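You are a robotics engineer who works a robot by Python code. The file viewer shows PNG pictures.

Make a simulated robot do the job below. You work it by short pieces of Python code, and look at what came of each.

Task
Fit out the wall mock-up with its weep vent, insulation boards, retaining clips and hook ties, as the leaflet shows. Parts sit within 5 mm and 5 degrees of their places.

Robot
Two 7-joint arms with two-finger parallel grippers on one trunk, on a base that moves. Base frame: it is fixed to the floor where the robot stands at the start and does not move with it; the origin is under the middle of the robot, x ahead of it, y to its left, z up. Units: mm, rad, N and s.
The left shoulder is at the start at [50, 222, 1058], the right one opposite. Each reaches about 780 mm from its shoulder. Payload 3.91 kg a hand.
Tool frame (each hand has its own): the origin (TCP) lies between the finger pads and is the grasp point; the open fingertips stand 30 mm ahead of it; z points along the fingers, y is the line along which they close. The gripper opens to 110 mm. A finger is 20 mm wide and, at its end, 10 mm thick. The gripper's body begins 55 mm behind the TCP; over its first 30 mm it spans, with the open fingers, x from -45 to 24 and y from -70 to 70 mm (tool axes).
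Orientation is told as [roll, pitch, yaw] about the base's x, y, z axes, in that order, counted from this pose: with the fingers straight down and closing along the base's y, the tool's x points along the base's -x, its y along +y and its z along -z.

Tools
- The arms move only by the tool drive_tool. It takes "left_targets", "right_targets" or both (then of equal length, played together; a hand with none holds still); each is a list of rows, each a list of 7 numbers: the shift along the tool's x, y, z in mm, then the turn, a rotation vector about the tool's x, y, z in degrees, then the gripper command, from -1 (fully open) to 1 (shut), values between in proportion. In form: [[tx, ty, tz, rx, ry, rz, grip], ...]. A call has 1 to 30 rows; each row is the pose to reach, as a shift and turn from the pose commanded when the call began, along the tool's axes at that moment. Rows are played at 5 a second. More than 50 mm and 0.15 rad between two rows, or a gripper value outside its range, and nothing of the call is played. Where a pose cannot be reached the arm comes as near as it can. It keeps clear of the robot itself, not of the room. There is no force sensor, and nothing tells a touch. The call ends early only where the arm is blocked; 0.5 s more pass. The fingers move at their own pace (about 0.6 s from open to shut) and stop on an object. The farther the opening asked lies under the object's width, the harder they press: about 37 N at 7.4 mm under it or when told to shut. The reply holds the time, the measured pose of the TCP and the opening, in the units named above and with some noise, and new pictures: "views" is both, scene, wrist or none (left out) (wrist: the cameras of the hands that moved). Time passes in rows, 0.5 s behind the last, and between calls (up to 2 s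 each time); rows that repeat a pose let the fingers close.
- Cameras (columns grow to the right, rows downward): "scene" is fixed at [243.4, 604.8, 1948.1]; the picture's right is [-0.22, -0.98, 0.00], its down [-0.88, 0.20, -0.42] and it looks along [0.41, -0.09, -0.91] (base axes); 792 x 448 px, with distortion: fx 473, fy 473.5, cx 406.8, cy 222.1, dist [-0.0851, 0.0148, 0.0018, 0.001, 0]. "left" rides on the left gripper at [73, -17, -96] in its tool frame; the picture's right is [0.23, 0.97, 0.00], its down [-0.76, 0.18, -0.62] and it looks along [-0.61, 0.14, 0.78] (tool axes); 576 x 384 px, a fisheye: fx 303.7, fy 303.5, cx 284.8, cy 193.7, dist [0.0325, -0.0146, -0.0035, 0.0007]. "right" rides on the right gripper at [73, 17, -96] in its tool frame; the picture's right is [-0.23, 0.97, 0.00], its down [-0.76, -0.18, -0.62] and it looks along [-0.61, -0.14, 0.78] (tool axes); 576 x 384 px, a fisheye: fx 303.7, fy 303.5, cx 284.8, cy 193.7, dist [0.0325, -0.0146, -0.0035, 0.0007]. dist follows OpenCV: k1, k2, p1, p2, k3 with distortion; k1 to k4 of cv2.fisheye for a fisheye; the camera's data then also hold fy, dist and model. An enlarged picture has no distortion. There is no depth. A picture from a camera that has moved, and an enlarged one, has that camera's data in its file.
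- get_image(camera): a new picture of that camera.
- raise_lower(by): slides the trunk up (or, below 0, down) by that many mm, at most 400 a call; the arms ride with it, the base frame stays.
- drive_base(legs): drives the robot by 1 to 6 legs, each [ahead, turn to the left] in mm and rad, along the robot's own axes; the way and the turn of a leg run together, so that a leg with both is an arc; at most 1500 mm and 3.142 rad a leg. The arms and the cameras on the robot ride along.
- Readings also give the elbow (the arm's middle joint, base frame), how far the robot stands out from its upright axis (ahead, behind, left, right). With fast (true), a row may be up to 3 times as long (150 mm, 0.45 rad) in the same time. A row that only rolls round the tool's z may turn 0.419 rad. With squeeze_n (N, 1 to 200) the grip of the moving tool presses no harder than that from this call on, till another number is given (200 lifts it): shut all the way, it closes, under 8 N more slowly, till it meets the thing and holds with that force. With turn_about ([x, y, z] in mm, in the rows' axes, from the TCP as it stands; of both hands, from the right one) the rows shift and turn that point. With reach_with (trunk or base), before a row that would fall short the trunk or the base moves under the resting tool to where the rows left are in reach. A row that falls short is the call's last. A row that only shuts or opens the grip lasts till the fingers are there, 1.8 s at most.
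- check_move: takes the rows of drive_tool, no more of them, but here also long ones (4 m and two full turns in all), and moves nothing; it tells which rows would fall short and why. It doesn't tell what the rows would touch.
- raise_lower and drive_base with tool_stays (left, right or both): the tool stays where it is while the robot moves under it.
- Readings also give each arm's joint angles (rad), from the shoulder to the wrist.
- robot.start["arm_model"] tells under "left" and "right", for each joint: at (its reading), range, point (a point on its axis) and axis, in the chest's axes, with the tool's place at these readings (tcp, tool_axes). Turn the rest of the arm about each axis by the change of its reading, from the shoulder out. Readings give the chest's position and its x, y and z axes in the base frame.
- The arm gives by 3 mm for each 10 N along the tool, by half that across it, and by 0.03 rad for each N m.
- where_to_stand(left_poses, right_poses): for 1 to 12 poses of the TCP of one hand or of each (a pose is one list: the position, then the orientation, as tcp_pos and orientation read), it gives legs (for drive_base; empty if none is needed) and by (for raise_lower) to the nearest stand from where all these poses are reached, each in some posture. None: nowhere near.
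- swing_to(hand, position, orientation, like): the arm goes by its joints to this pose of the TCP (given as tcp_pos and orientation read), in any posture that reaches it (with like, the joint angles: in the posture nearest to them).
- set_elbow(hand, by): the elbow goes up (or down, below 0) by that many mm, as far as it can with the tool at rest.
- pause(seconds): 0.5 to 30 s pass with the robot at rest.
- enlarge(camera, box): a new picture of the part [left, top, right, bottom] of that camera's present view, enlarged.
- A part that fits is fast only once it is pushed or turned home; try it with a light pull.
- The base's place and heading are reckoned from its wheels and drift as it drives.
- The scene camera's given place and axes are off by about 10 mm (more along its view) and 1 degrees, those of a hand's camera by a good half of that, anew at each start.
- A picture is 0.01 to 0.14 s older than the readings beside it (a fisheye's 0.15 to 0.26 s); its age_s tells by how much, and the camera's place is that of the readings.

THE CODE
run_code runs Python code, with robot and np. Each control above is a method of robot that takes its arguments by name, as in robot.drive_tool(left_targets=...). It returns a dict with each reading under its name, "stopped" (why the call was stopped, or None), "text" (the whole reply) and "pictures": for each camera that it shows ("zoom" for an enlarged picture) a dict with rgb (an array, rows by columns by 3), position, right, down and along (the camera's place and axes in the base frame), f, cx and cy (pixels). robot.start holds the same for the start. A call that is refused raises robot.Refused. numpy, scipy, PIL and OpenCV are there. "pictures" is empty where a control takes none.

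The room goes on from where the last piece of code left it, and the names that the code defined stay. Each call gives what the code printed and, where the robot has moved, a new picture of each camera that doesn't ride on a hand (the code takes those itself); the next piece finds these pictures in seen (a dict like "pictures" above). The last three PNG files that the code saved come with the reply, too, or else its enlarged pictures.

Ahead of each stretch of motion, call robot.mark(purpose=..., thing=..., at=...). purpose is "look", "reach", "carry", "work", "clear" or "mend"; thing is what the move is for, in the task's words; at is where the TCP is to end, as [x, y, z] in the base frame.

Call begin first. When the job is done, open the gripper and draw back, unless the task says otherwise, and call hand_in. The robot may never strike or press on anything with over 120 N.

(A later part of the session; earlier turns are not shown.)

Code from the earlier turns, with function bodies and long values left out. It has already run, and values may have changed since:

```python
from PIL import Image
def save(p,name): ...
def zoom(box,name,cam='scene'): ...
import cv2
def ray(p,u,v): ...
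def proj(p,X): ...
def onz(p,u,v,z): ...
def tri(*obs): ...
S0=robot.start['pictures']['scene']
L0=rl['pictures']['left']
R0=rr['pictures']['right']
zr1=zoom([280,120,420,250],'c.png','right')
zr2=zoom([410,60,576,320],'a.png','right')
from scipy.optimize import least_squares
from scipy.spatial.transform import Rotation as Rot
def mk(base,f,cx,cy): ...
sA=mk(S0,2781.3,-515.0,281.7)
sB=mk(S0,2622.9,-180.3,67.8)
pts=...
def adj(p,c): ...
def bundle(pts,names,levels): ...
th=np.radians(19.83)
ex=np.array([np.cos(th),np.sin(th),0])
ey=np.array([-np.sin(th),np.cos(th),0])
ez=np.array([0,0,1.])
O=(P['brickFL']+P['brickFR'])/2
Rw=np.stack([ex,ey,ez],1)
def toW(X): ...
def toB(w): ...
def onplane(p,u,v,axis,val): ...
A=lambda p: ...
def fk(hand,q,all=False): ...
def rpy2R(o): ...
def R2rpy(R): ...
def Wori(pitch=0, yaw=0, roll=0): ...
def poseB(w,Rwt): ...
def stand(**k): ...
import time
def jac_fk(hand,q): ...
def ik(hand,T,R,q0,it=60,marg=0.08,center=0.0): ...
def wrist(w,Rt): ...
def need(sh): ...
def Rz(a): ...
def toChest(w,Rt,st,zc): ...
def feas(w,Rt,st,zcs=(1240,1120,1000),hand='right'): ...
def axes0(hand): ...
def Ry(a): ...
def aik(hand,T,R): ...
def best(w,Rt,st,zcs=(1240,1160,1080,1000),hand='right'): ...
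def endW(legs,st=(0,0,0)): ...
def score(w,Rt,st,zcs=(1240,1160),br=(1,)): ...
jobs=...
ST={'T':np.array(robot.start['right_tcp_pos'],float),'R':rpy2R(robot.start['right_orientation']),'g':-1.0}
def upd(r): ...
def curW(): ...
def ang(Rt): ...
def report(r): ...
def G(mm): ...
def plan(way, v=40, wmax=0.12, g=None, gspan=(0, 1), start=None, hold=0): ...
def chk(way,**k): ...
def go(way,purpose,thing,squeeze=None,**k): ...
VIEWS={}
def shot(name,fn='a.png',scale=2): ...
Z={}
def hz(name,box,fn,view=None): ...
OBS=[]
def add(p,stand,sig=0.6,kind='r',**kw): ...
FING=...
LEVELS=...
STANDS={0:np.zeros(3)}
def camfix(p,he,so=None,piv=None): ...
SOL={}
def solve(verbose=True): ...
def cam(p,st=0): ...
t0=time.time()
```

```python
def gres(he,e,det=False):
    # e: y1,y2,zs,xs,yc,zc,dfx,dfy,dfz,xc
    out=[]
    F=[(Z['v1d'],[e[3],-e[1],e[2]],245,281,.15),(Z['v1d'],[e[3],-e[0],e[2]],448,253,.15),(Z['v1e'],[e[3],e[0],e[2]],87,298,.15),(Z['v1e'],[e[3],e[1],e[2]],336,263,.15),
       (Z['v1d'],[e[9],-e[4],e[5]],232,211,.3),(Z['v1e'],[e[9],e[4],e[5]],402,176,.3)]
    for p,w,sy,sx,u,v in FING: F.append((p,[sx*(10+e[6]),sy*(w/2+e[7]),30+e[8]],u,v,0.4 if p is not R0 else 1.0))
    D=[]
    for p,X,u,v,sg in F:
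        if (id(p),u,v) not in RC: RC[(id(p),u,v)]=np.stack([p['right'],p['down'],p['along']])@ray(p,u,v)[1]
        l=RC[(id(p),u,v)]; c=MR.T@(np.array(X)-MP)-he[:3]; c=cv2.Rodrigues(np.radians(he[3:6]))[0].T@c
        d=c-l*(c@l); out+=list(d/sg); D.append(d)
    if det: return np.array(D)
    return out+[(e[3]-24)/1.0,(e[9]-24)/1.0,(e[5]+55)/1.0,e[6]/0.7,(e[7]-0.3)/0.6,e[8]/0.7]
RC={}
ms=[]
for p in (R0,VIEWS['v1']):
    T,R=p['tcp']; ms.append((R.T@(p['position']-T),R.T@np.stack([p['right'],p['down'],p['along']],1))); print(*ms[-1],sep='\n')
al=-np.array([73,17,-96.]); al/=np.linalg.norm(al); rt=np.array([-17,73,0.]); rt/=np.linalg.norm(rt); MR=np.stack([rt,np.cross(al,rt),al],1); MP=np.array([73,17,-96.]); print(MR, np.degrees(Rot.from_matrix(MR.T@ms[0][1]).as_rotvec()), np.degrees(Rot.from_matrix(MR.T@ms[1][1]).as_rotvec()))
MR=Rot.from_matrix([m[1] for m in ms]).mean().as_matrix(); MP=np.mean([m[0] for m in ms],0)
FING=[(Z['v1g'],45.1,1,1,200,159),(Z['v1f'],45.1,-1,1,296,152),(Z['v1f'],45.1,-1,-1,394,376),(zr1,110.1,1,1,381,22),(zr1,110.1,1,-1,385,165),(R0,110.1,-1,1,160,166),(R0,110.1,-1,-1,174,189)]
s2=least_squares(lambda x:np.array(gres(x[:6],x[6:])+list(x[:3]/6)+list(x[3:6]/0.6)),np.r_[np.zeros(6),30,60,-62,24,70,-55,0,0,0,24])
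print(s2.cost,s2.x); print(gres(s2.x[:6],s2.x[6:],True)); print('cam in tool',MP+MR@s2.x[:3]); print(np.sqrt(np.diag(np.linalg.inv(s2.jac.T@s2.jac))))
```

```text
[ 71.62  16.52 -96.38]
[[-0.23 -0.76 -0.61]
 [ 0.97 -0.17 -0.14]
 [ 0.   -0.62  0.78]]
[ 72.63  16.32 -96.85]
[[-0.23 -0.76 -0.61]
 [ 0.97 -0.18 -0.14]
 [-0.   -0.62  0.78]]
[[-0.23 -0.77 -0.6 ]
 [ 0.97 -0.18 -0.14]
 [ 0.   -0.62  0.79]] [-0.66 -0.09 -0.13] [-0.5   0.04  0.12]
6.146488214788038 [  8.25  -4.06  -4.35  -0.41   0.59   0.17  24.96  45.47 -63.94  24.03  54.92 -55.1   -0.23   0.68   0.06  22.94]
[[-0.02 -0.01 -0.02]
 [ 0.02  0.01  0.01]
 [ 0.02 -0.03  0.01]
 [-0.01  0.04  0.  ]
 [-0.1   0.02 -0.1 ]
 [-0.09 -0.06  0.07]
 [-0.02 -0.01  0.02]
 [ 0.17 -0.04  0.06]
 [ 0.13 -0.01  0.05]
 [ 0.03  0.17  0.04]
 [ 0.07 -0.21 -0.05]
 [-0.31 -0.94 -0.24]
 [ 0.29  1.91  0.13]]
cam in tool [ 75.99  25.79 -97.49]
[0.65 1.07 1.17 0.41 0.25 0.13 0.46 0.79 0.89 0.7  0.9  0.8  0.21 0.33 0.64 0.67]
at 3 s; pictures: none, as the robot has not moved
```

```python
FING=FING[:5]
OBS=[o for o in OBS if not (o[0]=='s' and o[3] in('tableFR','ventBotNear'))]
def mount():
    global MR,MP
    ms=[(p['tcp'][1].T@(p['position']-p['tcp'][0]),p['tcp'][1].T@np.stack([p['right'],p['down'],p['along']],1)) for p in VIEWS.values()]
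    MR=Rot.from_matrix([m[1] for m in ms]).mean().as_matrix(); MP=(np.sum([m[0] for m in ms],0)+3*np.array([73,17,-96.]))/(len(ms)+3)
def nomcam(p):  # average of the picture's own pose and the one from the readings
    T,R=p['tcp']; Rc=np.stack([p['right'],p['down'],p['along']],1)
    return (np.array(p['position'])+T+R@MP)/2, Rot.from_matrix([Rc,R@MR]).mean().as_matrix()
def cam(p,st=0,dv=None):
    pos,Rc=nomcam(p); q=dict(p); q['position']=pos; q['right'],q['down'],q['along']=Rc.T
    he=SOL['he']+SOL.get('dv',{}).get(p.get('view'),0)
    return camfix(q,he,SOL['so'].get(st) if st else None,STANDS[st])
for k,p in VIEWS.items(): p['view']=k
EXTRA=[]  # functions of the landmark dict giving residuals
def solve(verbose=True):
    from collections import Counter
    mount()
    cnt=Counter(o[3] for o in OBS); names=[k for k in cnt if cnt[k]>1]
    obs=[o for o in OBS if o[3] in names]
    views=sorted({o[1]['view'] for o in obs if o[0]=='r'}); ns=len(STANDS)-1; nv=len(views)
    vst={o[1]['view']:o[2] for o in obs if o[0]=='r'}; stv=np.array([vst[v] for v in views])
    NP=np.array([nomcam(VIEWS[v])[0] for v in views]); NR=np.array([nomcam(VIEWS[v])[1] for v in views]); piv=np.array([STANDS[i] for i in stv])
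    loc=np.array([np.stack([o[1]['right'],o[1]['down'],o[1]['along']])@ray(o[1],o[4],o[5])[1] for o in obs]); loc/=np.linalg.norm(loc,axis=1)[:,None]
    ci=np.array([0 if o[0]=='s' else 1 if o[0]=='l' else 2+views.index(o[1]['view']) for o in obs]); idx={k:i for i,k in enumerate(names)}
    pi=np.array([idx[o[3]] for o in obs]); sg=np.array([o[6] for o in obs])
    X0=[SOL['X'][k] if k in SOL['X'] else tri(*[(cam(o[1],o[2]) if o[0]=='r' else adj(o[1],SOL['cS']) if o[0]=='s' else o[1],o[4],o[5]) for o in obs if o[3]==k])[0] for k in names]
    i0=28+3*ns; i1=i0+6*nv
    FP=np.array([S0['position'],L0['position']]); FR=np.array([np.stack([p['right'],p['down'],p['along']],1) for p in (S0,L0)])
    lv=[[idx[k] for k in g if k in idx] for g in LEVELS]
    def res(x,det=False):
        he=x[12:18]+x[i0:i1].reshape(-1,6); X=x[i1:].reshape(-1,3); so=np.vstack([np.zeros(3),x[28:i0].reshape(-1,3)])[stv]
        pos=NP+np.einsum('nij,nj->ni',NR,he[:,:3]); R=NR@Rot.from_rotvec(np.radians(he[:,3:])).as_matrix()
        Rs_=Rot.from_rotvec(np.radians(so[:,2:3])*[0,0,1]).as_matrix(); pos=np.einsum('nij,nj->ni',Rs_,pos-piv)+piv+so*[1,1,0]; R=Rs_@R
        f=x[:12].reshape(2,6); pos=np.vstack([FP+f[:,:3],pos]); R=np.concatenate([Rot.from_rotvec(np.radians(f[:,3:])).as_matrix()@FR,R])
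        c=np.einsum('nji,nj->ni',R[ci],X[pi]-pos[ci]); e=c-loc*(c*loc).sum(1)[:,None]
        if det: return np.linalg.norm(e,axis=1)
        e=e/sg[:,None]; n=np.linalg.norm(e,axis=1)[:,None]; e=e/(1+(n/2)**2)**0.25
        out=[e.ravel(),gres(x[12:18],x[18:28]),x[:18]/[9,9,9,.8,.8,.8,6,6,6,.6,.6,.6,6,6,6,.6,.6,.6],(x[28:i0].reshape(-1,3)/[20,20,2]).ravel(),(x[i0:i1].reshape(-1,6)/[.4,.4,.4,.1,.1,.1]).ravel()]
        for g in lv:
            if len(g)>1: z=X[g,2]; out.append((z-z.mean())/0.6)
        D={k:X[i] for k,i in idx.items()}
        for fn in EXTRA: out.append(fn(D))
        return np.concatenate(out)
    x0=np.r_[SOL.get('x28',np.r_[SOL['x21'][:12],s2.x]),np.concatenate([SOL.get('so',{}).get(i,np.zeros(3)) for i in range(1,ns+1)]+[[]]),np.zeros(6*nv),np.array(X0).ravel()]
    s=least_squares(res,x0,method='lm'); x=s.x
    SOL.update(x28=x[:28],he=x[12:18],cS=x[:6],X={k:x[i1:].reshape(-1,3)[i] for k,i in idx.items()},so={i:x[28+3*(i-1):28+3*i] for i in range(1,ns+1)},dv={v:x[i0+6*j:i0+6*j+6] for j,v in enumerate(views)})
    sd=np.sqrt(np.diag(np.linalg.inv(s.jac.T@s.jac))); SOL['sd']={k:sd[i1:].reshape(-1,3)[i] for k,i in idx.items()}
    D=res(x,True)
    if verbose:
        print('cost',round(s.cost,1),'n',len(obs),'scene',x[:6],'left',x[6:12],'hand',x[12:18],'sd',sd[12:18],'stands',SOL['so'])
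        print('worst',[(o[0],o[1].get('view'),o[3],round(float(d),1)) for o,d in zip(obs,D) if d>1.5])
t0=time.time(); solve(); print(time.time()-t0)
for k,v in SOL['X'].items(): print(k,toW(v),SOL['sd'][k])
```

```text
cost 29.6 n 67 scene [-8.14 -4.03  7.51  0.03  0.34 -0.74] left [-2.46  1.94  2.09 -0.35 -0.09 -0.2 ] hand [ 8.44 -3.37 -4.5  -0.41  0.43  0.19] sd [0.43 0.65 1.1  0.2  0.16 0.1 ] stands {}
worst [('r', 'r0', 'tie1L', 2.9), ('r', 'r0', 'b1FR', 2.1), ('r', 'r0', 'b1BL', 2.3)]
2.6209561824798584
tableFR [-127.32 -706.29  719.72] [3.02 0.89 3.07]
ventTopNear [ -72.98 -672.31  813.96] [1.94 0.88 1.22]
ventTopFar [  13.24 -672.55  813.88] [2.22 1.06 1.25]
tie1L [ -90.13 -352.56  767.76] [1.54 1.6  1.39]
tie1R [ -90.71 -425.05  767.2 ] [1.49 1.37 1.37]
tie1HookL [  17.44 -368.79  767.07] [1.84 1.64 1.45]
tie1HookR [  17.46 -408.66  766.88] [1.88 1.57 1.45]
tie2L [ -90.11 -461.52  767.2 ] [1.55 1.45 1.36]
tie2HookL [  17.72 -477.34  767.14] [2.   1.57 1.46]
tie2HookR [  17.19 -516.83  767.1 ] [2.06 1.53 1.46]
trayFL [-113.57 -335.35  726.72] [1.59 1.62 1.71]
brickFR [   0.7  -288.77  961.1 ] [1.83 2.07 1.5 ]
brickBR [  89.15 -288.03  961.45] [2.07 2.23 1.5 ]
brickFL [  1.08 303.6  961.08] [3.22 4.36 1.55]
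tableFL [-129.99  321.62  719.69] [3.34 4.37 3.04]
b1FR [  87.43 -411.23 1026.26] [2.22 1.94 1.45]
b1FL [  85.86 -364.75 1026.25] [2.13 2.08 1.42]
b1BR [ 219.49 -410.23 1026.85] [2.59 2.23 1.46]
b1BL [ 221.95 -365.53 1026.78] [2.56 2.37 1.47]
battenR_FR [ 145.24 -306.17 1008.2 ] [2.22 2.33 1.45]
battenR_FL [ 146.86 -287.33 1008.34] [2.22 2.4  1.45]
battenL_FL [ 143.58  319.59 1008.5 ] [3.35 4.64 1.52]
plinthFR [  -3.75 -306.4   756.77] [1.96 1.79 2.15]
trayFR [-113.93 -700.41  726.92] [2.25 0.9  1.86]
ventBotNear [ -70.4  -672.58  728.78] [2.77 0.98 2.47]
c1tab [ -92.13 -597.37  787.69] [1.67 1.   1.35]
c2tab [ -13.18 -597.42  787.83] [2.05 1.21 1.38]
tie2R [ -90.75 -535.78  766.84] [1.72 1.44 1.4 ]
at 3 s; pictures: none, as the robot has not moved
```

```python
def setW(Onew,thnew):
    global O,th,ex,ey,Rw
    O=np.array(Onew,float); O[2]=0; th=thnew; ex=np.array([np.cos(th),np.sin(th),0]); ey=np.array([-np.sin(th),np.cos(th),0]); Rw=np.stack([ex,ey,ez],1)
X=SOL['X']; d=X['brickFL']-X['brickFR']; setW((X['brickFL']+X['brickFR'])/2,np.arctan2(-d[0],d[1])); print(O,np.degrees(th))
vn=toW(X['ventTopNear']); vf=toW(X['ventTopFar']); print(vn,vf)
r=go([([vn[0]-40,vn[1],822],Wori(45)),([vn[0],vn[1],790],Wori(45))],'reach','weep vent',g=G(30),gspan=(0,0.5),v=28)
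p=shot('v2'); hz('v2a',[200,60,380,260],'b.png'); hz('v2b',[340,100,540,260],'c.png')
```

```text
[522.93 651.95   0.  ] 19.79370437895523
[ -73.44 -679.78  813.96] [  12.78 -679.96  813.88]
W [ -72.24 -679.32  791.3 ] pitch,yaw,roll [45.26  0.03  0.11] width 29.8 q [ 1.38  0.11 -1.73  0.85 -2.09  0.63 -2.42] elbowW [-473.19 -773.4   999.7 ] chest z 1056.5 stopped None
v2a 2.66 times; it has an f, cx and cy of its own (576, 576, 3)
v2b 1.98 times; it has an f, cx and cy of its own (576, 576, 3)
at 4 s; pictures: scene, a.png, b.png, c.png
```

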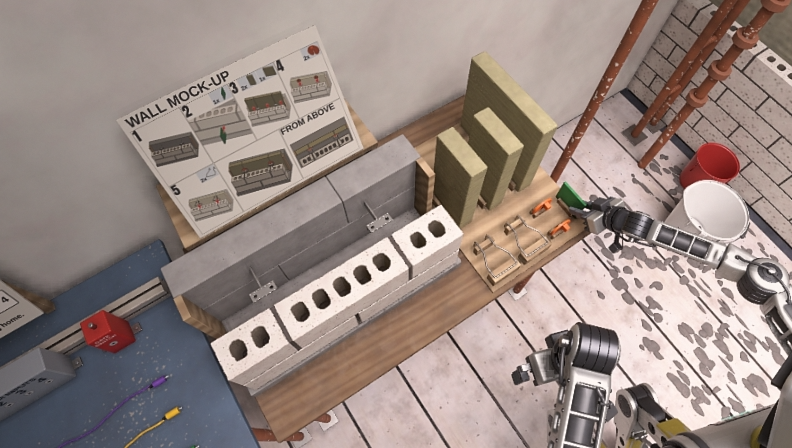

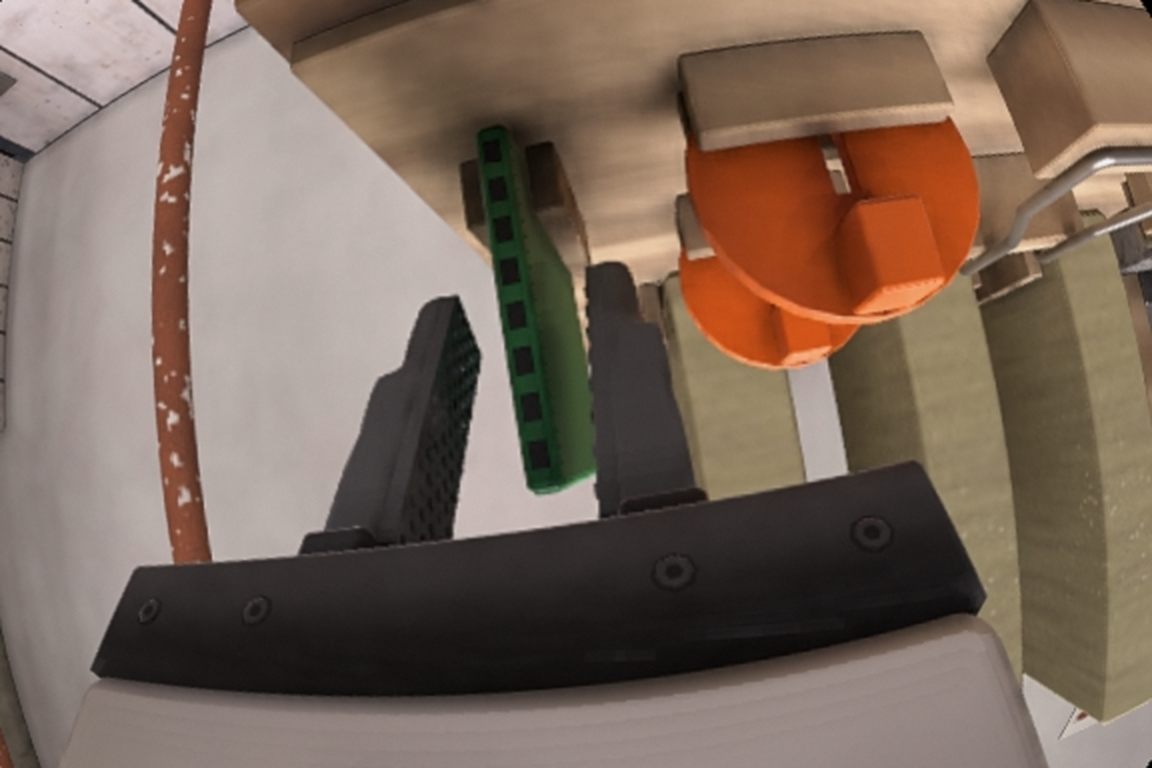

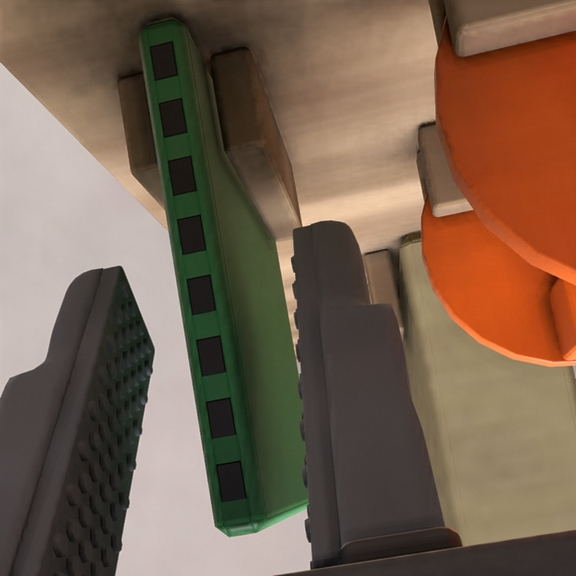

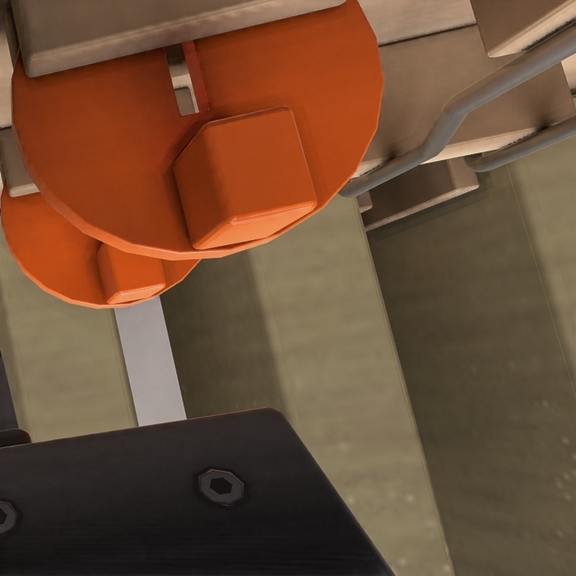

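```python
add('v1h',0,sig=0.3,g1=(206,94),g4=(231,254),g8=(270,479))
add('v2a',0,sig=0.3,g1=(163,60),g4=(192,234),g8=(231,481))
add(zr1,0,sig=0.8,g8=(153,353),g1=(143,267))
add('v1i',0,sig=0.4,t1a=(267,253),t1b=(342,237),t1c=(285,327),t1d=(358,311),cl1a=(110,207),cl1b=(420,129),cl1c=(99,121),cl1d=(398,45))
add('v2b',0,sig=0.4,t1a=(203,123),t1b=(293,108),t1c=(233,221),t1d=(316,203))
add(VIEWS['v2'],0,sig=0.6,cl1a=(698/2,132/2),cl1b=(952/2,100/2),cl1c=(679/2,55/2),cl1d=(921/2,31/2),trayFR=(293/2,67/2))
FING+=[(Z['v2a'],29.8,1,1,293,229),(Z['v2a'],29.8,-1,1,121,266),(Z['v2a'],29.8,-1,-1,155,349)]
solve()
def show(*ks):
    for k in ks: print(k,toW(SOL['X'][k]),SOL['sd'][k])
show('g1','g4','g8','ventTopNear','ventTopFar','t1a','t1b','t1c','t1d','cl1a','cl1b','cl1c','cl1d','trayFR','trayFL','brickFR','brickFL')
T,R=VIEWS['v2']['tcp']
for k in('g1','g8','ventTopNear','ventTopFar'): print(k,'in tool',R.T@(SOL['X'][k]-T))
```

```text
Traceback (most recent call last):
  File "code29", line 8, in <module>
    solve()
    ~~~~~^^
  File "code27", line 21, in solve
    views=sorted({o[1]['view'] for o in obs if o[0]=='r'}); ns=len(STANDS)-1; nv=len(views)
                  ~~~~^^^^^^^^
KeyError: 'view'
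at 4 s; pictures: none, as the robot has not moved
```

```python
def shot(name,fn='a.png',scale=2):
    p=robot.get_image(camera='right')['pictures']['right']
    p['tcp']=(ST['T'].copy(),ST['R'].copy()); p['view']=name; VIEWS[name]=p
    if fn: Image.fromarray(np.array(p['rgb'],dtype=np.uint8)).resize((576*scale,384*scale),Image.LANCZOS).save(fn)
    return p
for k,p in VIEWS.items(): p['view']=k
solve()
def show(*ks):
    for k in ks: print(k,toW(SOL['X'][k]),SOL['sd'][k])
show('g1','g4','g8','ventTopNear','ventTopFar','t1a','t1b','t1c','t1d','cl1a','cl1b','cl1c','cl1d','trayFR','trayFL','brickFR','brickFL')
T,R=VIEWS['v2']['tcp']
for k in('g1','g8','ventTopNear','ventTopFar'): print(k,'in tool',R.T@(SOL['X'][k]-T))
```

```text
cost 35.1 n 92 scene [-9.3  -2.54 10.26  0.04  0.37 -0.64] left [-3.65  2.65  2.59 -0.33 -0.1  -0.08] hand [ 8.05 -3.16 -4.48 -0.4   0.61  0.17] sd [0.37 0.59 1.   0.16 0.14 0.09] stands {}
worst [('r', 'r0', 'tie1L', 3.0), ('r', 'r0', 'b1FR', 2.1), ('r', 'r0', 'b1BL', 2.4), ('r', 'v1', 'tie1L', 1.9)]
g1 [ -69.14 -679.44  733.22] [2.03 0.6  1.33]
g4 [ -69.33 -679.44  763.82] [2.05 0.61 1.03]
g8 [ -70.74 -679.2   804.73] [1.41 0.52 0.66]
ventTopNear [ -72.67 -678.89  813.74] [1.71 0.72 1.02]
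ventTopFar [  13.72 -678.78  813.67] [1.93 0.85 1.01]
t1a [ -89.8  -609.18  769.54] [1.92 1.39 1.16]
t1b [ -91.39 -595.93  770.84] [1.71 1.41 1.08]
t1c [ -94.6  -610.32  787.96] [1.64 1.16 0.88]
t1d [ -93.3  -597.11  787.37] [1.55 1.22 0.87]
cl1a [ -82.14 -634.5   746.4 ] [3.95 2.11 2.89]
cl1b [ -81.21 -573.47  745.18] [2.08 2.   1.71]
cl1c [ -80.98 -633.13  725.47] [6.24 3.39 5.45]
cl1d [ -80.68 -573.03  725.17] [2.32 2.27 2.21]
trayFR [-112.96 -707.04  726.62] [1.97 0.67 1.51]
trayFL [-114.39 -341.1   726.48] [1.37 1.38 1.43]
brickFR [   0.3  -294.3   961.23] [1.73 1.82 1.41]
brickFL [ -0.72 299.55 961.22] [3.11 3.93 1.47]
g1 in tool [39.08 -0.21 43.08]
g8 in tool [-10.59   0.13  -8.38]
ventTopNear in tool [-15.64   0.46 -16.1 ]
ventTopFar in tool [-76.4    0.4   45.32]
at 4 s; pictures: none, as the robot has not moved
```

```python
for st in [(-400,-190,60),(-400,-215,62),(-410,-200,65)]:
  print(st)
  for zc in (1057,1130,1235):
    print('  ',zc,[int(100*score(w,Wori(45),st,zcs=(zc,))) for w in ([-150,0,850],[-110,0,830],[-60,0,830],[-25,0,820])])
  for k,(pk,pl,ps_,ys) in jobs.items():
    if k[0]=='b': print('  ',k,[(p,[int(100*score(w,Wori(p),st,zcs=(1235,))) for w in pk]+[int(100*score([w[0],w[1],min(w[2],1275)],Wori(p,90),st,zcs=(1235,))) for w in pl]) for p in (15,22,30)])
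st0=np.r_[toW([0,0,0])[:2],-np.degrees(th)]; print(st0)
def ride(w,Rt,stB,stA):  # pose at stand A that becomes (w,Rt) at stand B
    Rr=Rz(stA[2]-stB[2]); return Rr@(np.array(w,float)-[stB[0],stB[1],0])+[stA[0],stA[1],0],Rr@Rt
tv=ride([-140,0,870],Wori(45),(-400,-200,62),st0); print(tv[0],ang(tv[1]))
w,R=curW()
chk([(w+[0,0,35],R),(w+[-60,0,70],R),tv])
```

```text
(-400, -190, 60)
   1057 [22, 23, 20, 22]
   1130 [22, 26, 24, 25]
   1235 [22, 24, 33, 43]
   bL [(15, [39, 53, -100, 34]), (22, [31, 56, 1, 33]), (30, [24, 52, 33, 35])]
   bR [(15, [64, 43, 41, 54]), (22, [57, 44, 38, 55]), (30, [51, 45, 34, 56])]
   bC [(15, [81, 14, 31, 28]), (22, [80, 23, 31, 30]), (30, [80, 29, 32, 32])]
(-400, -215, 62)
   1057 [31, 29, 27, 28]
   1130 [30, 26, 26, 26]
   1235 [25, 26, 31, 40]
   bL [(15, [35, 54, -100, 28]), (22, [28, 55, -100, 34]), (30, [20, 49, 25, 35])]
   bR [(15, [58, 45, 41, 53]), (22, [51, 45, 38, 53]), (30, [45, 48, 34, 54])]
   bC [(15, [80, 20, 32, 29]), (22, [81, 27, 32, 30]), (30, [78, 32, 33, 33])]
(-410, -200, 65)
   1057 [21, 19, 17, 19]
   1130 [28, 24, 24, 24]
   1235 [24, 25, 33, 43]
   bL [(15, [42, 51, -100, 36]), (22, [35, 54, 11, 34]), (30, [28, 55, 39, 36])]
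   bR [(15, [68, 39, 40, 56]), (22, [61, 40, 37, 57]), (30, [55, 43, 32, 59])]
   bC [(15, [74, -72, 37, 36]), (22, [75, 0, 36, 39]), (30, [76, 14, 36, 41])]
[-712.81 -436.35  -19.79]
[-477.75 -665.14  870.  ] [ 45.   -81.79   0.  ]
17 rows: every row is in reach
at 4 s; pictures: scene
```

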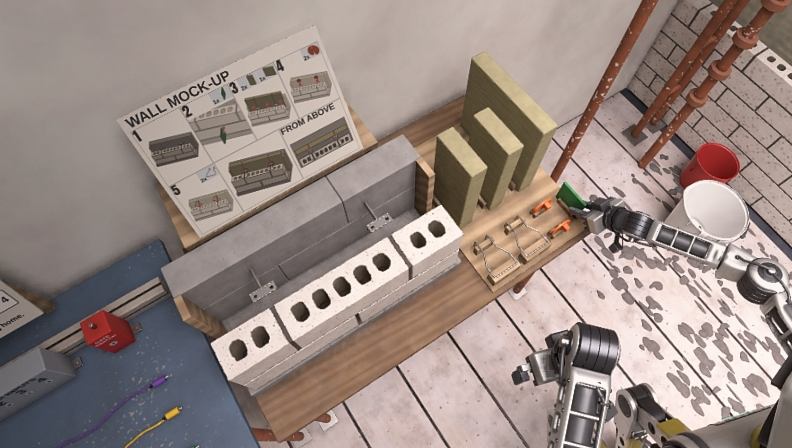

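```python
def grip(mm,purpose,thing,squeeze=None,n=1):
    g=G(mm); robot.mark(purpose=purpose,thing=thing,at=[float(x) for x in ST['T']])
    kw={} if squeeze is None else {'squeeze_n':squeeze}
    r=robot.drive_tool(right_targets=[[0,0,0,0,0,0,g]]*n,**kw); ST['g']=g; upd(r); report(r); return r
r=grip(0,'reach','weep vent',squeeze=30)
robot.mark(purpose='carry',thing='weep vent',at=[float(x) for x in ST['T']+[0,0,175]])
r=robot.raise_lower(by=175); upd(r); report(r); print(r['trunk travel left (down, up)'])
p=shot('v3'); hz('v3a',[200,60,380,260],'b.png')
w,R=curW()
MAIN=(-400,-205,62)
tv=ride([-145,0,915],Wori(45),MAIN,st0); print(tv[0],ang(tv[1]))
chk([tv])
```

```text
W [ -73.5  -678.98  790.8 ] pitch,yaw,roll [45.38  0.03  0.11] width 7.6 q [ 1.38  0.11 -1.73  0.85 -2.1   0.63 -2.42] elbowW [-471.03 -775.67  996.5 ] chest z 1056.5 stopped None
W [ -72.29 -678.56  965.3 ] pitch,yaw,roll [45.38  0.03  0.11] width 7.5 q [ 1.39  0.11 -1.75  0.85 -2.09  0.62 -2.42] elbowW [-469.13 -771.57 1175.6 ] chest z 1231.5 stopped None
[-475.0, 7.0]
v3a 2.66 times; it has an f, cx and cy of its own (576, 576, 3)
[-473.51 -659.48  915.  ] [ 45.   -81.79   0.  ]
14 rows: every row is in reach
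at 8 s; pictures: scene, a.png, b.png
```

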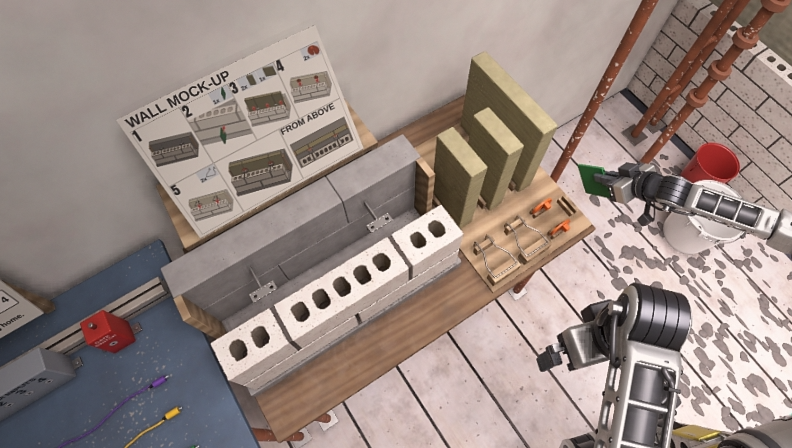

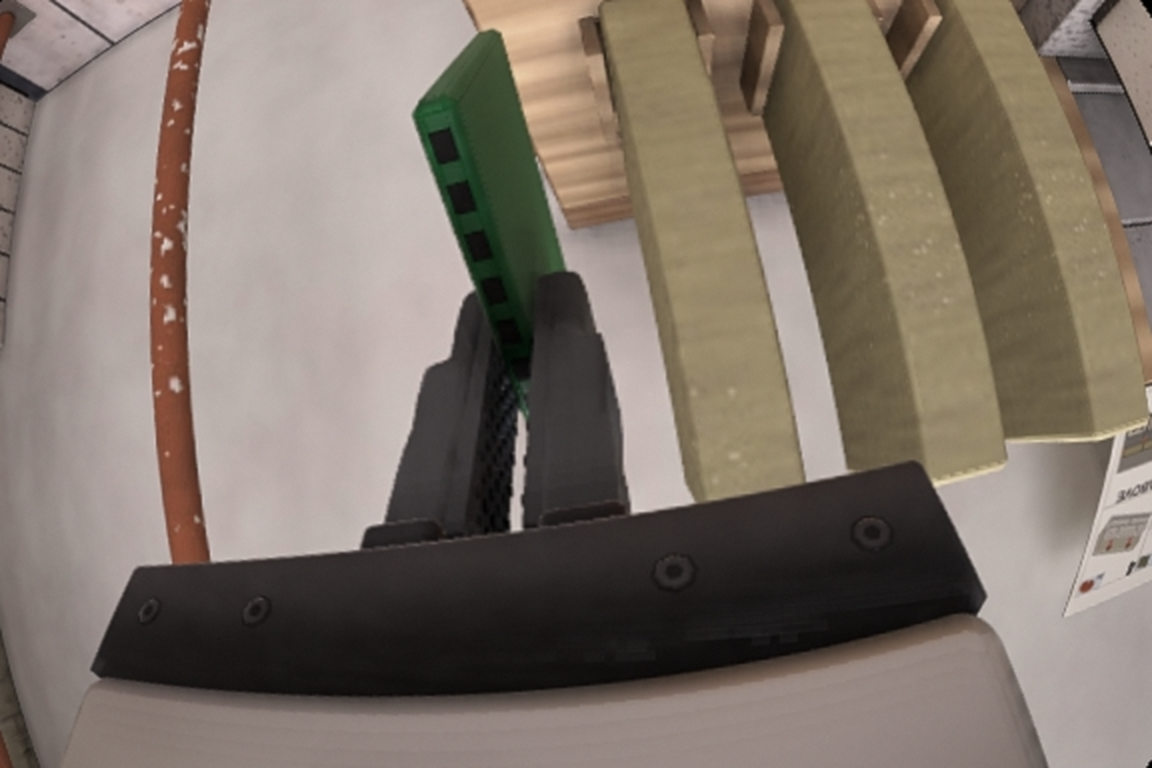

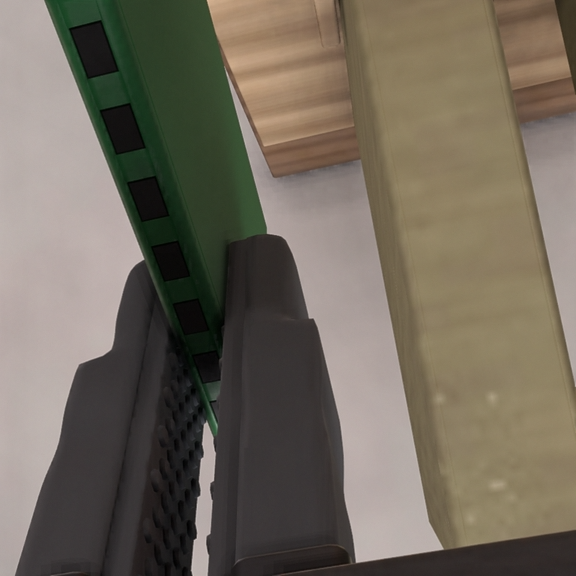

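```python
hz('v3b',[190,0,310,150],'a.png'); sv=zoom([565,145,655,215],'b.png')
T,R=VIEWS['v3']['tcp']
def intool(p,u,v,axis,val,st=0):
    q=cam(p,0); T,R=p['tcp']; o,d=ray(q,u,v); o=R.T@(o-T); d=R.T@d; return o+d*(val-o[axis])/d[axis]
for uv in [(93,50),(122,129),(148,200),(170,261),(190,317)]: print(intool(Z['v3a'],*uv,1,0.0))
for uv in [(163,60),(173,117),(182,175),(192,234),(202,294)]: print(intool(Z['v2a'],*uv,1,0.0))
```

```text
v3b 3.09 times; it has an f, cx and cy of its own (576, 576, 3)
b.png 6.21 times; it has an f, cx and cy of its own 2938.0 -889.7 492.3
[53.57  0.   -1.9 ]
[43.98  0.   -1.41]
[34.17  0.   -0.93]
[24.78  0.   -0.64]
[15.22  0.   -0.45]
[39.51  0.   41.34]
[32.09  0.   35.02]
[25.   0.  27.7]
[17.59  0.   21.02]
[10.21  0.   14.18]
at 8 s; pictures: a.png, b.png
```

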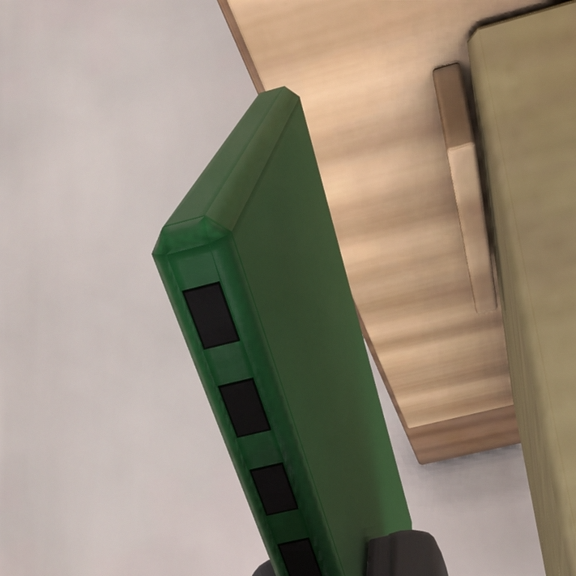

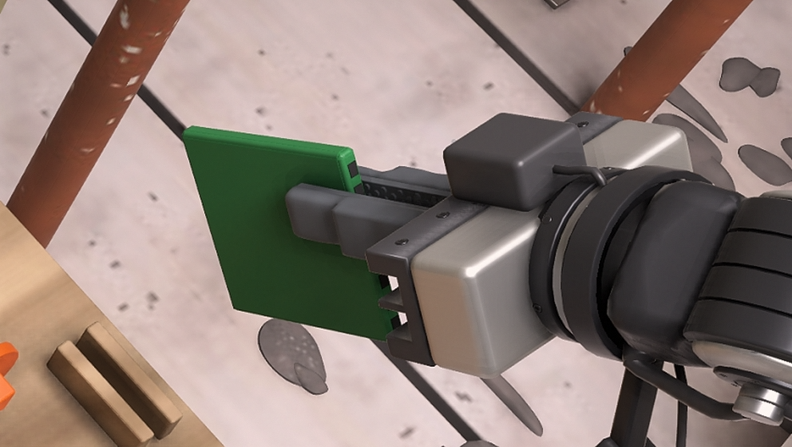

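```python
sh=zoom([610,165,700,240],'a.png')
sl=zoom([525,310,625,400],'b.png')
def s_tool(p,u,v,axis,val,tcp=None):
    T,R=tcp or (ST['T'],ST['R']); o,d=ray(adj(p,SOL['cS']),u,v); o=R.T@(o-T); d=R.T@d; return o+d*(val-o[axis])/d[axis]
for uv in [(184,136),(340,158),(233,307)]: print(s_tool(sv,*uv,1,4.0))
print(intool(Z['v3b'],282,88,1,0),intool(Z['v3b'],186,226,1,0))
def overlay(p,Xs,fn,q=None,col=(0,255,0),lines=(),scale=1):
    im=np.array(p['rgb'],dtype=np.uint8).copy(); q=q or p
    if scale!=1: im=cv2.resize(im,None,fx=scale,fy=scale,interpolation=cv2.INTER_CUBIC)
    f=lambda uv:tuple(int(round(c)) for c in (uv+0.5)*scale-0.5)
    for uv in (proj(q,Xs) if len(Xs) else []): cv2.circle(im,f(uv),3,col,1,cv2.LINE_AA)
    for a,b in lines:
        uv=proj(q,np.linspace(a,b,12))
        for i in range(11): cv2.line(im,f(uv[i]),f(uv[i+1]),col,1,cv2.LINE_AA)
    Image.fromarray(im).save(fn)
T,R=ST['T'],ST['R']
overlay(sh,[T+R@np.array(x) for x in ([76,25.8,-97.5],[0,0,0],[0,0,-190],[100,25.8,-97.5],[100,25.8,-120])],'a.png',adj(sh,SOL['cS']))
```

```text
a.png 5.77 times; it has an f, cx and cy of its own 2729.6 -1072.7 342.5
b.png 4.76 times; it has an f, cx and cy of its own 2250.7 -420.5 -420.6
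[-19.72   4.    90.35]
[-23.42   4.     4.7 ]
[62.54  4.   88.68]
[63.51  0.   95.7 ] [61.22  0.    0.83]
at 8 s; pictures: b.png, a.png
```

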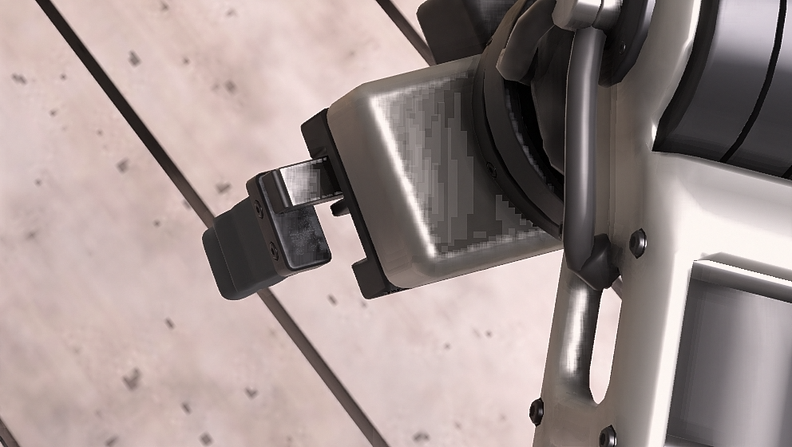

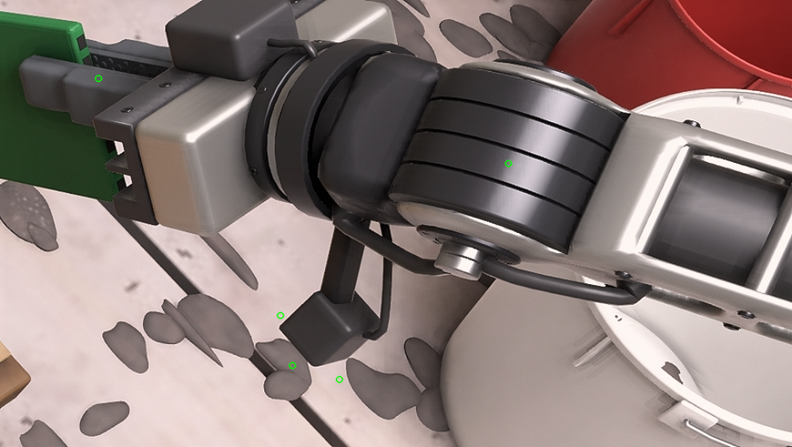

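```python
def post(w,Rt,st,zc=1231):
    T,R=toChest(w,Rt,st,zc); o=aik('right',T,R)
    if o is None: return None
    Q,mg,el=o; m=np.where(np.hypot(el[:,0],el[:,1])>230,mg[1],-1); i=m.argmax(); wr=T-190*R[:,2]
    return round(float(m[i]),2),Q[1,i].round(1),el[i].round(0),wr.round(0),int((m>0.08).sum())
for st in [(-400,-205,62),(-440,-230,58),(-480,-250,52),(-520,-250,50),(-540,-230,50),(-470,-290,55)]:
    print(st)
    for w,p in (([-170,0,880],80),([-110,0,831],92),([-35,0,831],92),([-25,0,825],60)):
        print('   ',w,post(w,Wori(p),st))
```

```text
(-400, -205, 62)
    [-170, 0, 880] (-0.05, array([ 1.3, -0.4, -2.6,  1.5, -1.7,  2. ,  0.2]), array([300., -85., -88.]), array([ 201.,   58., -318.]), 0)
    [-110, 0, 831] (-0.08, array([ 0.1,  0. , -1.1,  1.2,  1.8,  2.1, -1.2]), array([  87., -219., -296.]), array([ 228.,    8., -407.]), 0)
    [-35, 0, 831] (0.25, array([-0. ,  0.1, -0.7,  1.3,  1.6,  1.8, -1.3]), array([  55., -226., -298.]), array([ 263.,  -58., -407.]), 6)
    [-25, 0, 825] (0.4, array([-0.1,  0.1, -0.5,  1.7,  2.1,  1.6, -1.6]), array([  29., -232., -297.]), array([ 280.,  -90., -311.]), 16)
(-440, -230, 58)
    [-170, 0, 880] (-0.03, array([ 1.3, -0.4, -2.6,  1.5, -1.9,  2. , -0. ]), array([ 310., -103.,  -85.]), array([ 239.,   52., -318.]), 0)
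    [-110, 0, 831] (0.08, array([ 0.2,  0. , -1. ,  1.1,  1.8,  1.9, -1.2]), array([ 108., -207., -292.]), array([ 269.,    3., -407.]), 0)
    [-35, 0, 831] (0.36, array([ 0.1,  0. , -0.7,  1.2,  1.6,  1.6, -1.2]), array([  92., -216., -295.]), array([ 309.,  -61., -407.]), 10)
    [-25, 0, 825] (0.46, array([ 0. ,  0.1, -0.5,  1.6,  2.2,  1.5, -1.6]), array([  76., -232., -297.]), array([ 328.,  -91., -311.]), 27)
(-480, -250, 52)
    [-170, 0, 880] (0.05, array([ 0.2, -0. , -1.1,  1.4,  2. ,  2. , -1.4]), array([ 131., -193., -285.]), array([ 273.,   57., -318.]), 0)
    [-110, 0, 831] (0.23, array([ 0.3, -0.1, -1. ,  1. ,  1.8,  1.8, -1.2]), array([ 138., -186., -283.]), array([ 308.,   12., -407.]), 7)
    [-35, 0, 831] (0.39, array([ 0.3,  0. , -0.8,  1. ,  1.8,  1.6, -1.2]), array([ 152., -210., -280.]), array([ 354.,  -47., -407.]), 20)
    [-25, 0, 825] (0.48, array([ 0.2,  0.1, -0.6,  1.4,  2.3,  1.5, -1.6]), array([ 136., -234., -285.]), array([ 376.,  -75., -311.]), 27)
(-520, -250, 50)
    [-170, 0, 880] (0.19, array([ 0.2, -0. , -1. ,  1.4,  1.9,  1.8, -1.5]), array([ 128., -197., -287.]), array([ 296.,   36., -318.]), 4)
    [-110, 0, 831] (0.34, array([ 0.3, -0.1, -0.9,  0.9,  1.8,  1.7, -1.2]), array([ 148., -189., -280.]), array([ 333.,   -8., -407.]), 14)
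    [-35, 0, 831] (0.44, array([ 0.4,  0. , -0.9,  0.9,  1.9,  1.6, -1.1]), array([ 179., -219., -269.]), array([ 381.,  -65., -407.]), 29)
    [-25, 0, 825] (0.49, array([ 0.3,  0.1, -0.6,  1.3,  2.3,  1.4, -1.6]), array([ 156., -237., -278.]), array([ 404.,  -92., -311.]), 28)
(-540, -230, 50)
    [-170, 0, 880] (0.27, array([ 0.2,  0. , -0.9,  1.5,  1.9,  1.7, -1.5]), array([ 107., -211., -292.]), array([ 294.,    8., -318.]), 6)
    [-110, 0, 831] (0.39, array([ 0.2, -0. , -0.8,  1. ,  1.7,  1.6, -1.2]), array([ 130., -206., -287.]), array([ 331.,  -36., -407.]), 17)
    [-35, 0, 831] (0.49, array([ 0.3,  0.1, -0.8,  1. ,  1.8,  1.5, -1.2]), array([ 164., -235., -275.]), array([ 379.,  -94., -407.]), 30)
    [-25, 0, 825] (0.52, array([ 0.3,  0.1, -0.5,  1.4,  2.3,  1.4, -1.6]), array([ 145., -250., -281.]), array([ 401., -121., -311.]), 27)
(-470, -290, 55)
    [-170, 0, 880] (0.02, array([ 0.3, -0.1, -1.1,  1.2,  2.1,  2. , -1.4]), array([ 158., -172., -274.]), array([ 302.,   74., -318.]), 0)
    [-110, 0, 831] (0.2, array([ 0.4, -0.2, -1. ,  0.8,  1.9,  1.8, -1.1]), array([ 165., -161., -268.]), array([ 335.,   27., -407.]), 7)
    [-35, 0, 831] (0.34, array([ 0.4, -0.1, -0.8,  0.8,  1.9,  1.7, -1.1]), array([ 179., -190., -267.]), array([ 378.,  -34., -407.]), 27)
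    [-25, 0, 825] (0.45, array([ 0.3,  0.1, -0.7,  1.3,  2.3,  1.5, -1.5]), array([ 162., -225., -276.]), array([ 398.,  -63., -311.]), 28)
at 8 s; pictures: none, as the robot has not moved
```

```python
for st in [(-405,-125,50),(-400,-115,48),(-400,-130,55),(-400,-125,28),(-400,-115,22),(-400,-130,32)]:
    print(st,end=' ')
    for k,(pk,pl,ps_,ys) in jobs.items():
        if k!='vent': print(k,max((int(100*min([score(np.array(w)+[0,0,8 if w[2]<1200 else -8],Wori(p),st,zcs=(1235,)) for w in pk]+[score(np.array(w)+[0,0,8 if w[2]<1200 else -8],Wori(p,ys[0]),st,zcs=(1235,)) for w in pl])),p) for p in ps_),end=' ')
    print()
for S1 in [(-525,-255,48),(-540,-260,46)]:
    seq=[([-175,0,870],Wori(80)),([-110,0,831],Wori(92.3)),([-35,0,831],Wori(92.3))]
    print([post(w,Rt,S1)[0] for w,Rt in seq])
    way=[ride(w,Rt,S1,st0) for w,Rt in seq]; print(way[0][0],ang(way[0][1]))
    chk(way)
```

```text
(-405, -125, 50) bL (35, 30) bR (39, 15) bC (21, 20) cR (12, 30) cL (58, 30) tR (21, 0) tL (31, 0) 
(-400, -115, 48) bL (34, 30) bR (39, 15) bC (20, 20) cR (11, 30) cL (58, 30) tR (20, 0) tL (36, 20) 
(-400, -130, 55) bL (28, 30) bR (39, 15) bC (-6, 20) cR (6, 30) cL (55, 30) tR (15, 0) tL (43, 0) 
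(-400, -125, 28) bL (-100, 30) bR (44, 30) bC (34, 20) cR (39, 30) cL (37, 40) tR (36, 0) tL (36, 0) 
(-400, -115, 22) bL (-100, 30) bR (42, 30) bC (16, 20) cR (47, 30) cL (25, 40) tR (44, 0) tL (20, 0) 
(-400, -130, 32) bL (-100, 30) bR (40, 30) bC (35, 20) cR (34, 30) cL (47, 30) tR (30, 0) tL (30, 0) 
[0.21, 0.32, 0.42]
[-344.44 -664.01  870.  ] [ 80.   -67.79  -0.  ]
17 rows: every row is in reach
[0.26, 0.31, 0.33]
[-326.01 -662.65  870.  ] [ 80.   -65.79   0.  ]
17 rows: every row is in reach
at 8 s; pictures: scene
```

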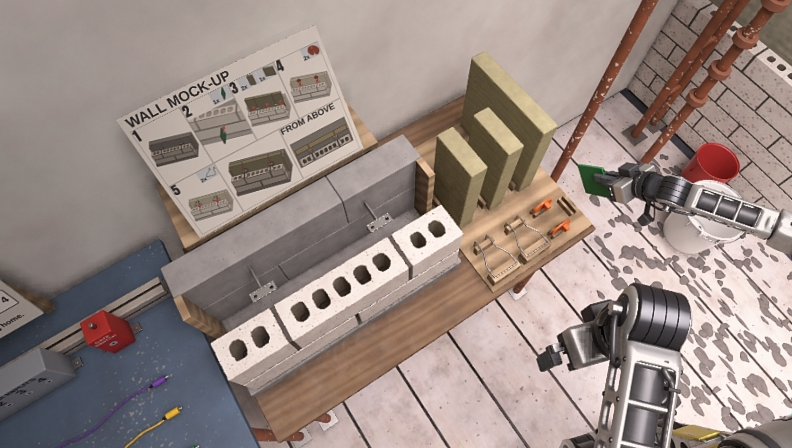

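```python
S1=(-530,-255,47)
tv=ride([-185,0,885],Wori(68),S1,st0)
r=go([tv],'carry','weep vent',squeeze=200,v=35,wmax=0.11)
p=shot('v4'); hz('v4a',[200,60,380,260],'b.png')
for uv in [(93,50),(122,129),(148,200),(170,261),(190,317)]: pass
print(r['stands out'])
def legs_to(stA,stB,a1):
    def f(x):
        px,py,h=stA[0],stA[1],np.radians(stA[2])
        for a,t in ((a1,x[0]),(x[1],x[2])):
            px+=a*np.sinc(t/2/np.pi)*np.cos(h+t/2); py+=a*np.sinc(t/2/np.pi)*np.sin(h+t/2); h+=t
        return [px-stB[0],py-stB[1],(h-np.radians(stB[2]))*300]
    x=least_squares(f,[0.5,200,0.2]).x; return [[float(a1),float(x[0])],[float(x[1]),float(x[2])]]
def standW(r):
    x,y,h=r['robot x, y, heading']; return np.r_[toW([x,y,0])[:2],np.degrees(h-th)]
print(standW(r), legs_to(standW(r),S1,20))
```

```text
W [-343.61 -654.03  887.3 ] pitch,yaw,roll [ 67.9  -66.95   0.11] width 7.5 q [ 1.3  -0.12 -2.27  1.48 -2.38  1.97 -0.45] elbowW [-458.9  -710.95 1141.7 ] chest z 1232.8 stopped None
v4a 2.66 times; it has an f, cx and cy of its own (576, 576, 3)
[452.0, 293.0, 530.0, 293.0]
[-711.04 -437.62  -19.79] [[20.0, 1.1854016649193713], [241.20638701361918, -0.01963160390284814]]
at 11 s; pictures: scene, a.png, b.png
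```

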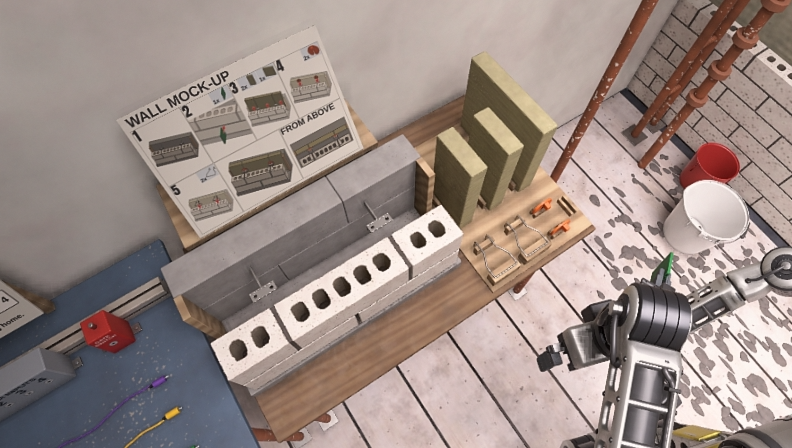

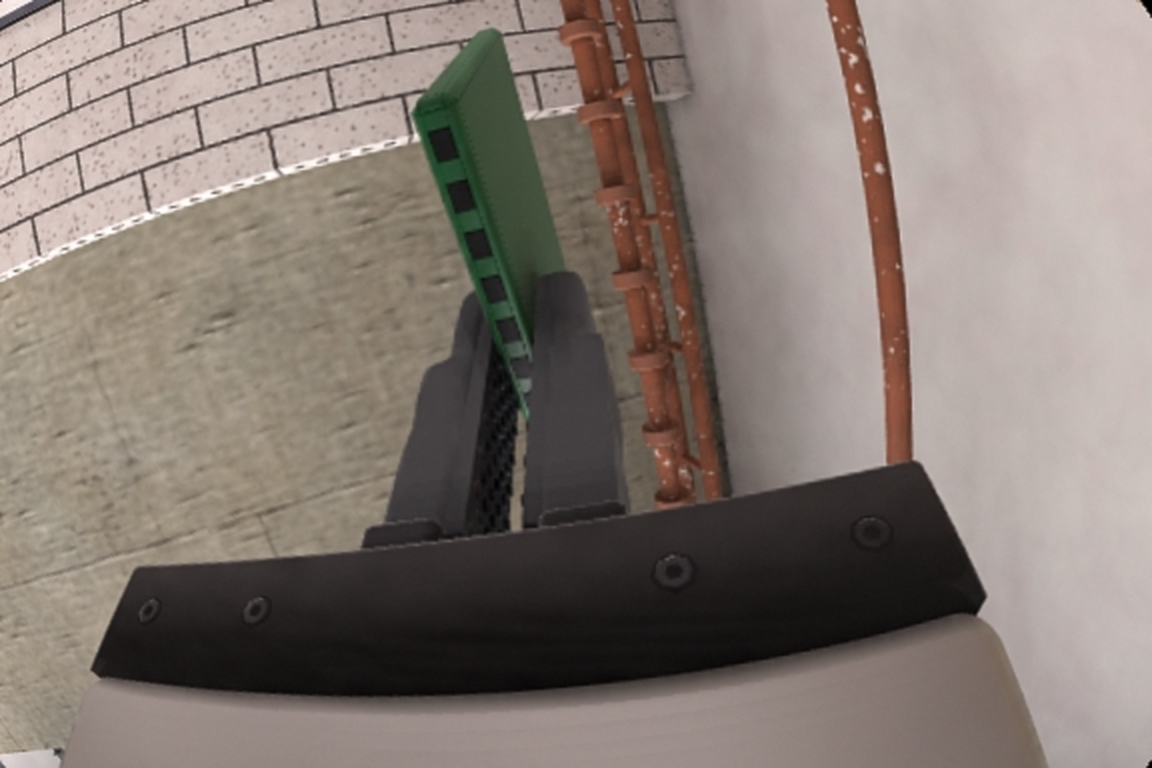

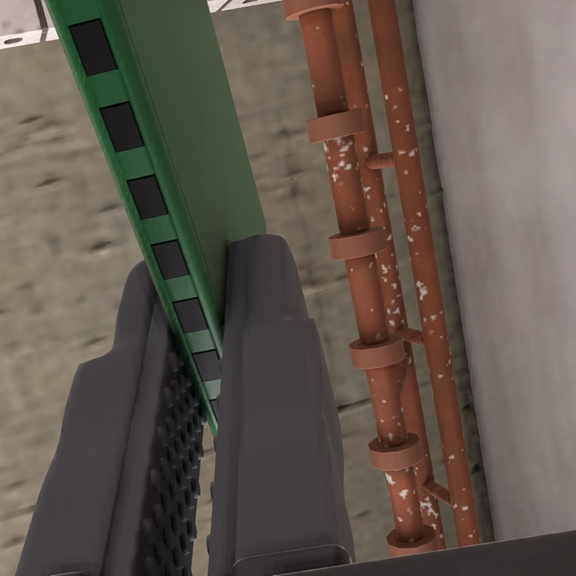

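```python
stA=standW(r)
seq=[([-110,0,831],Wori(92.3)),([-35,0,831],Wori(92.3))]
rows=chk([ride(w,Rt,S1,stA) for w,Rt in seq])
ok='every row' in robot.check_move(right_targets=rows)['text']
if ok:
    robot.mark(purpose='carry',thing='weep vent',at=[float(x) for x in toB([-185,0,885])])
    r=robot.drive_base(legs=legs_to(stA,S1,20)); upd(r); report(r); print(standW(r))
    p=shot('v5')
```

```text
7 rows: every row is in reach
W [-185.21   -5.13  887.3 ] pitch,yaw,roll [67.84 -0.37 -0.11] width 7.5 q [ 1.3  -0.12 -2.27  1.48 -2.38  1.97 -0.45] elbowW [-179.56 -136.19 1143.8 ] chest z 1231.6 stopped None
[-531.79 -257.91   46.33]
at 16 s; pictures: scene, a.png
```

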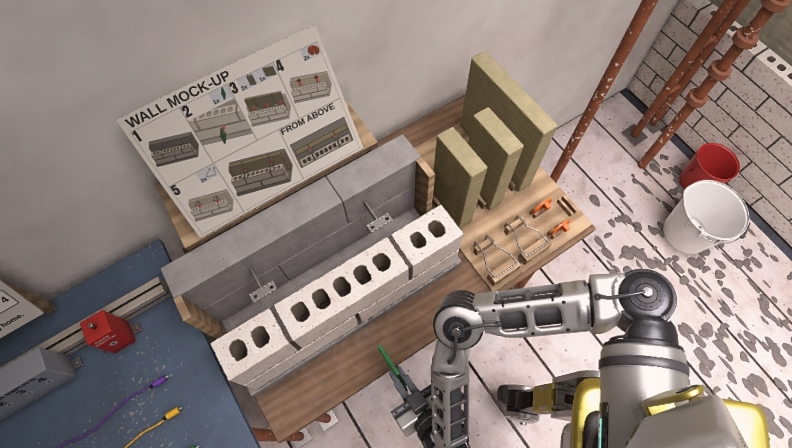

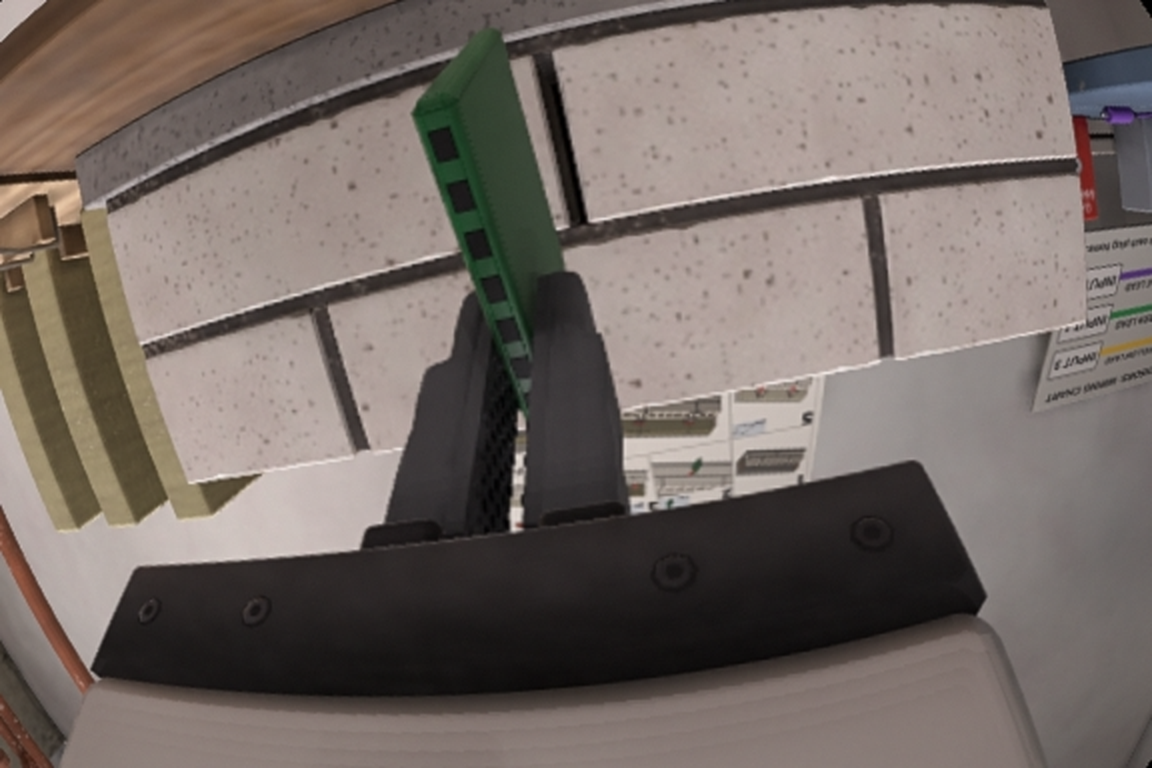

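```python
hz('v5a',[220,10,340,135],'a.png'); hz('v5b',[20,60,200,280],'b.png'); hz('v5c',[410,60,560,200],'c.png')
```

```text
v5a 3.80 times; it has an f, cx and cy of its own (576, 576, 3)
v5b 1.82 times; it has an f, cx and cy of its own (576, 576, 3)
v5c 2.01 times; it has an f, cx and cy of its own (576, 576, 3)
at 16 s; pictures: a.png, b.png, c.png
```

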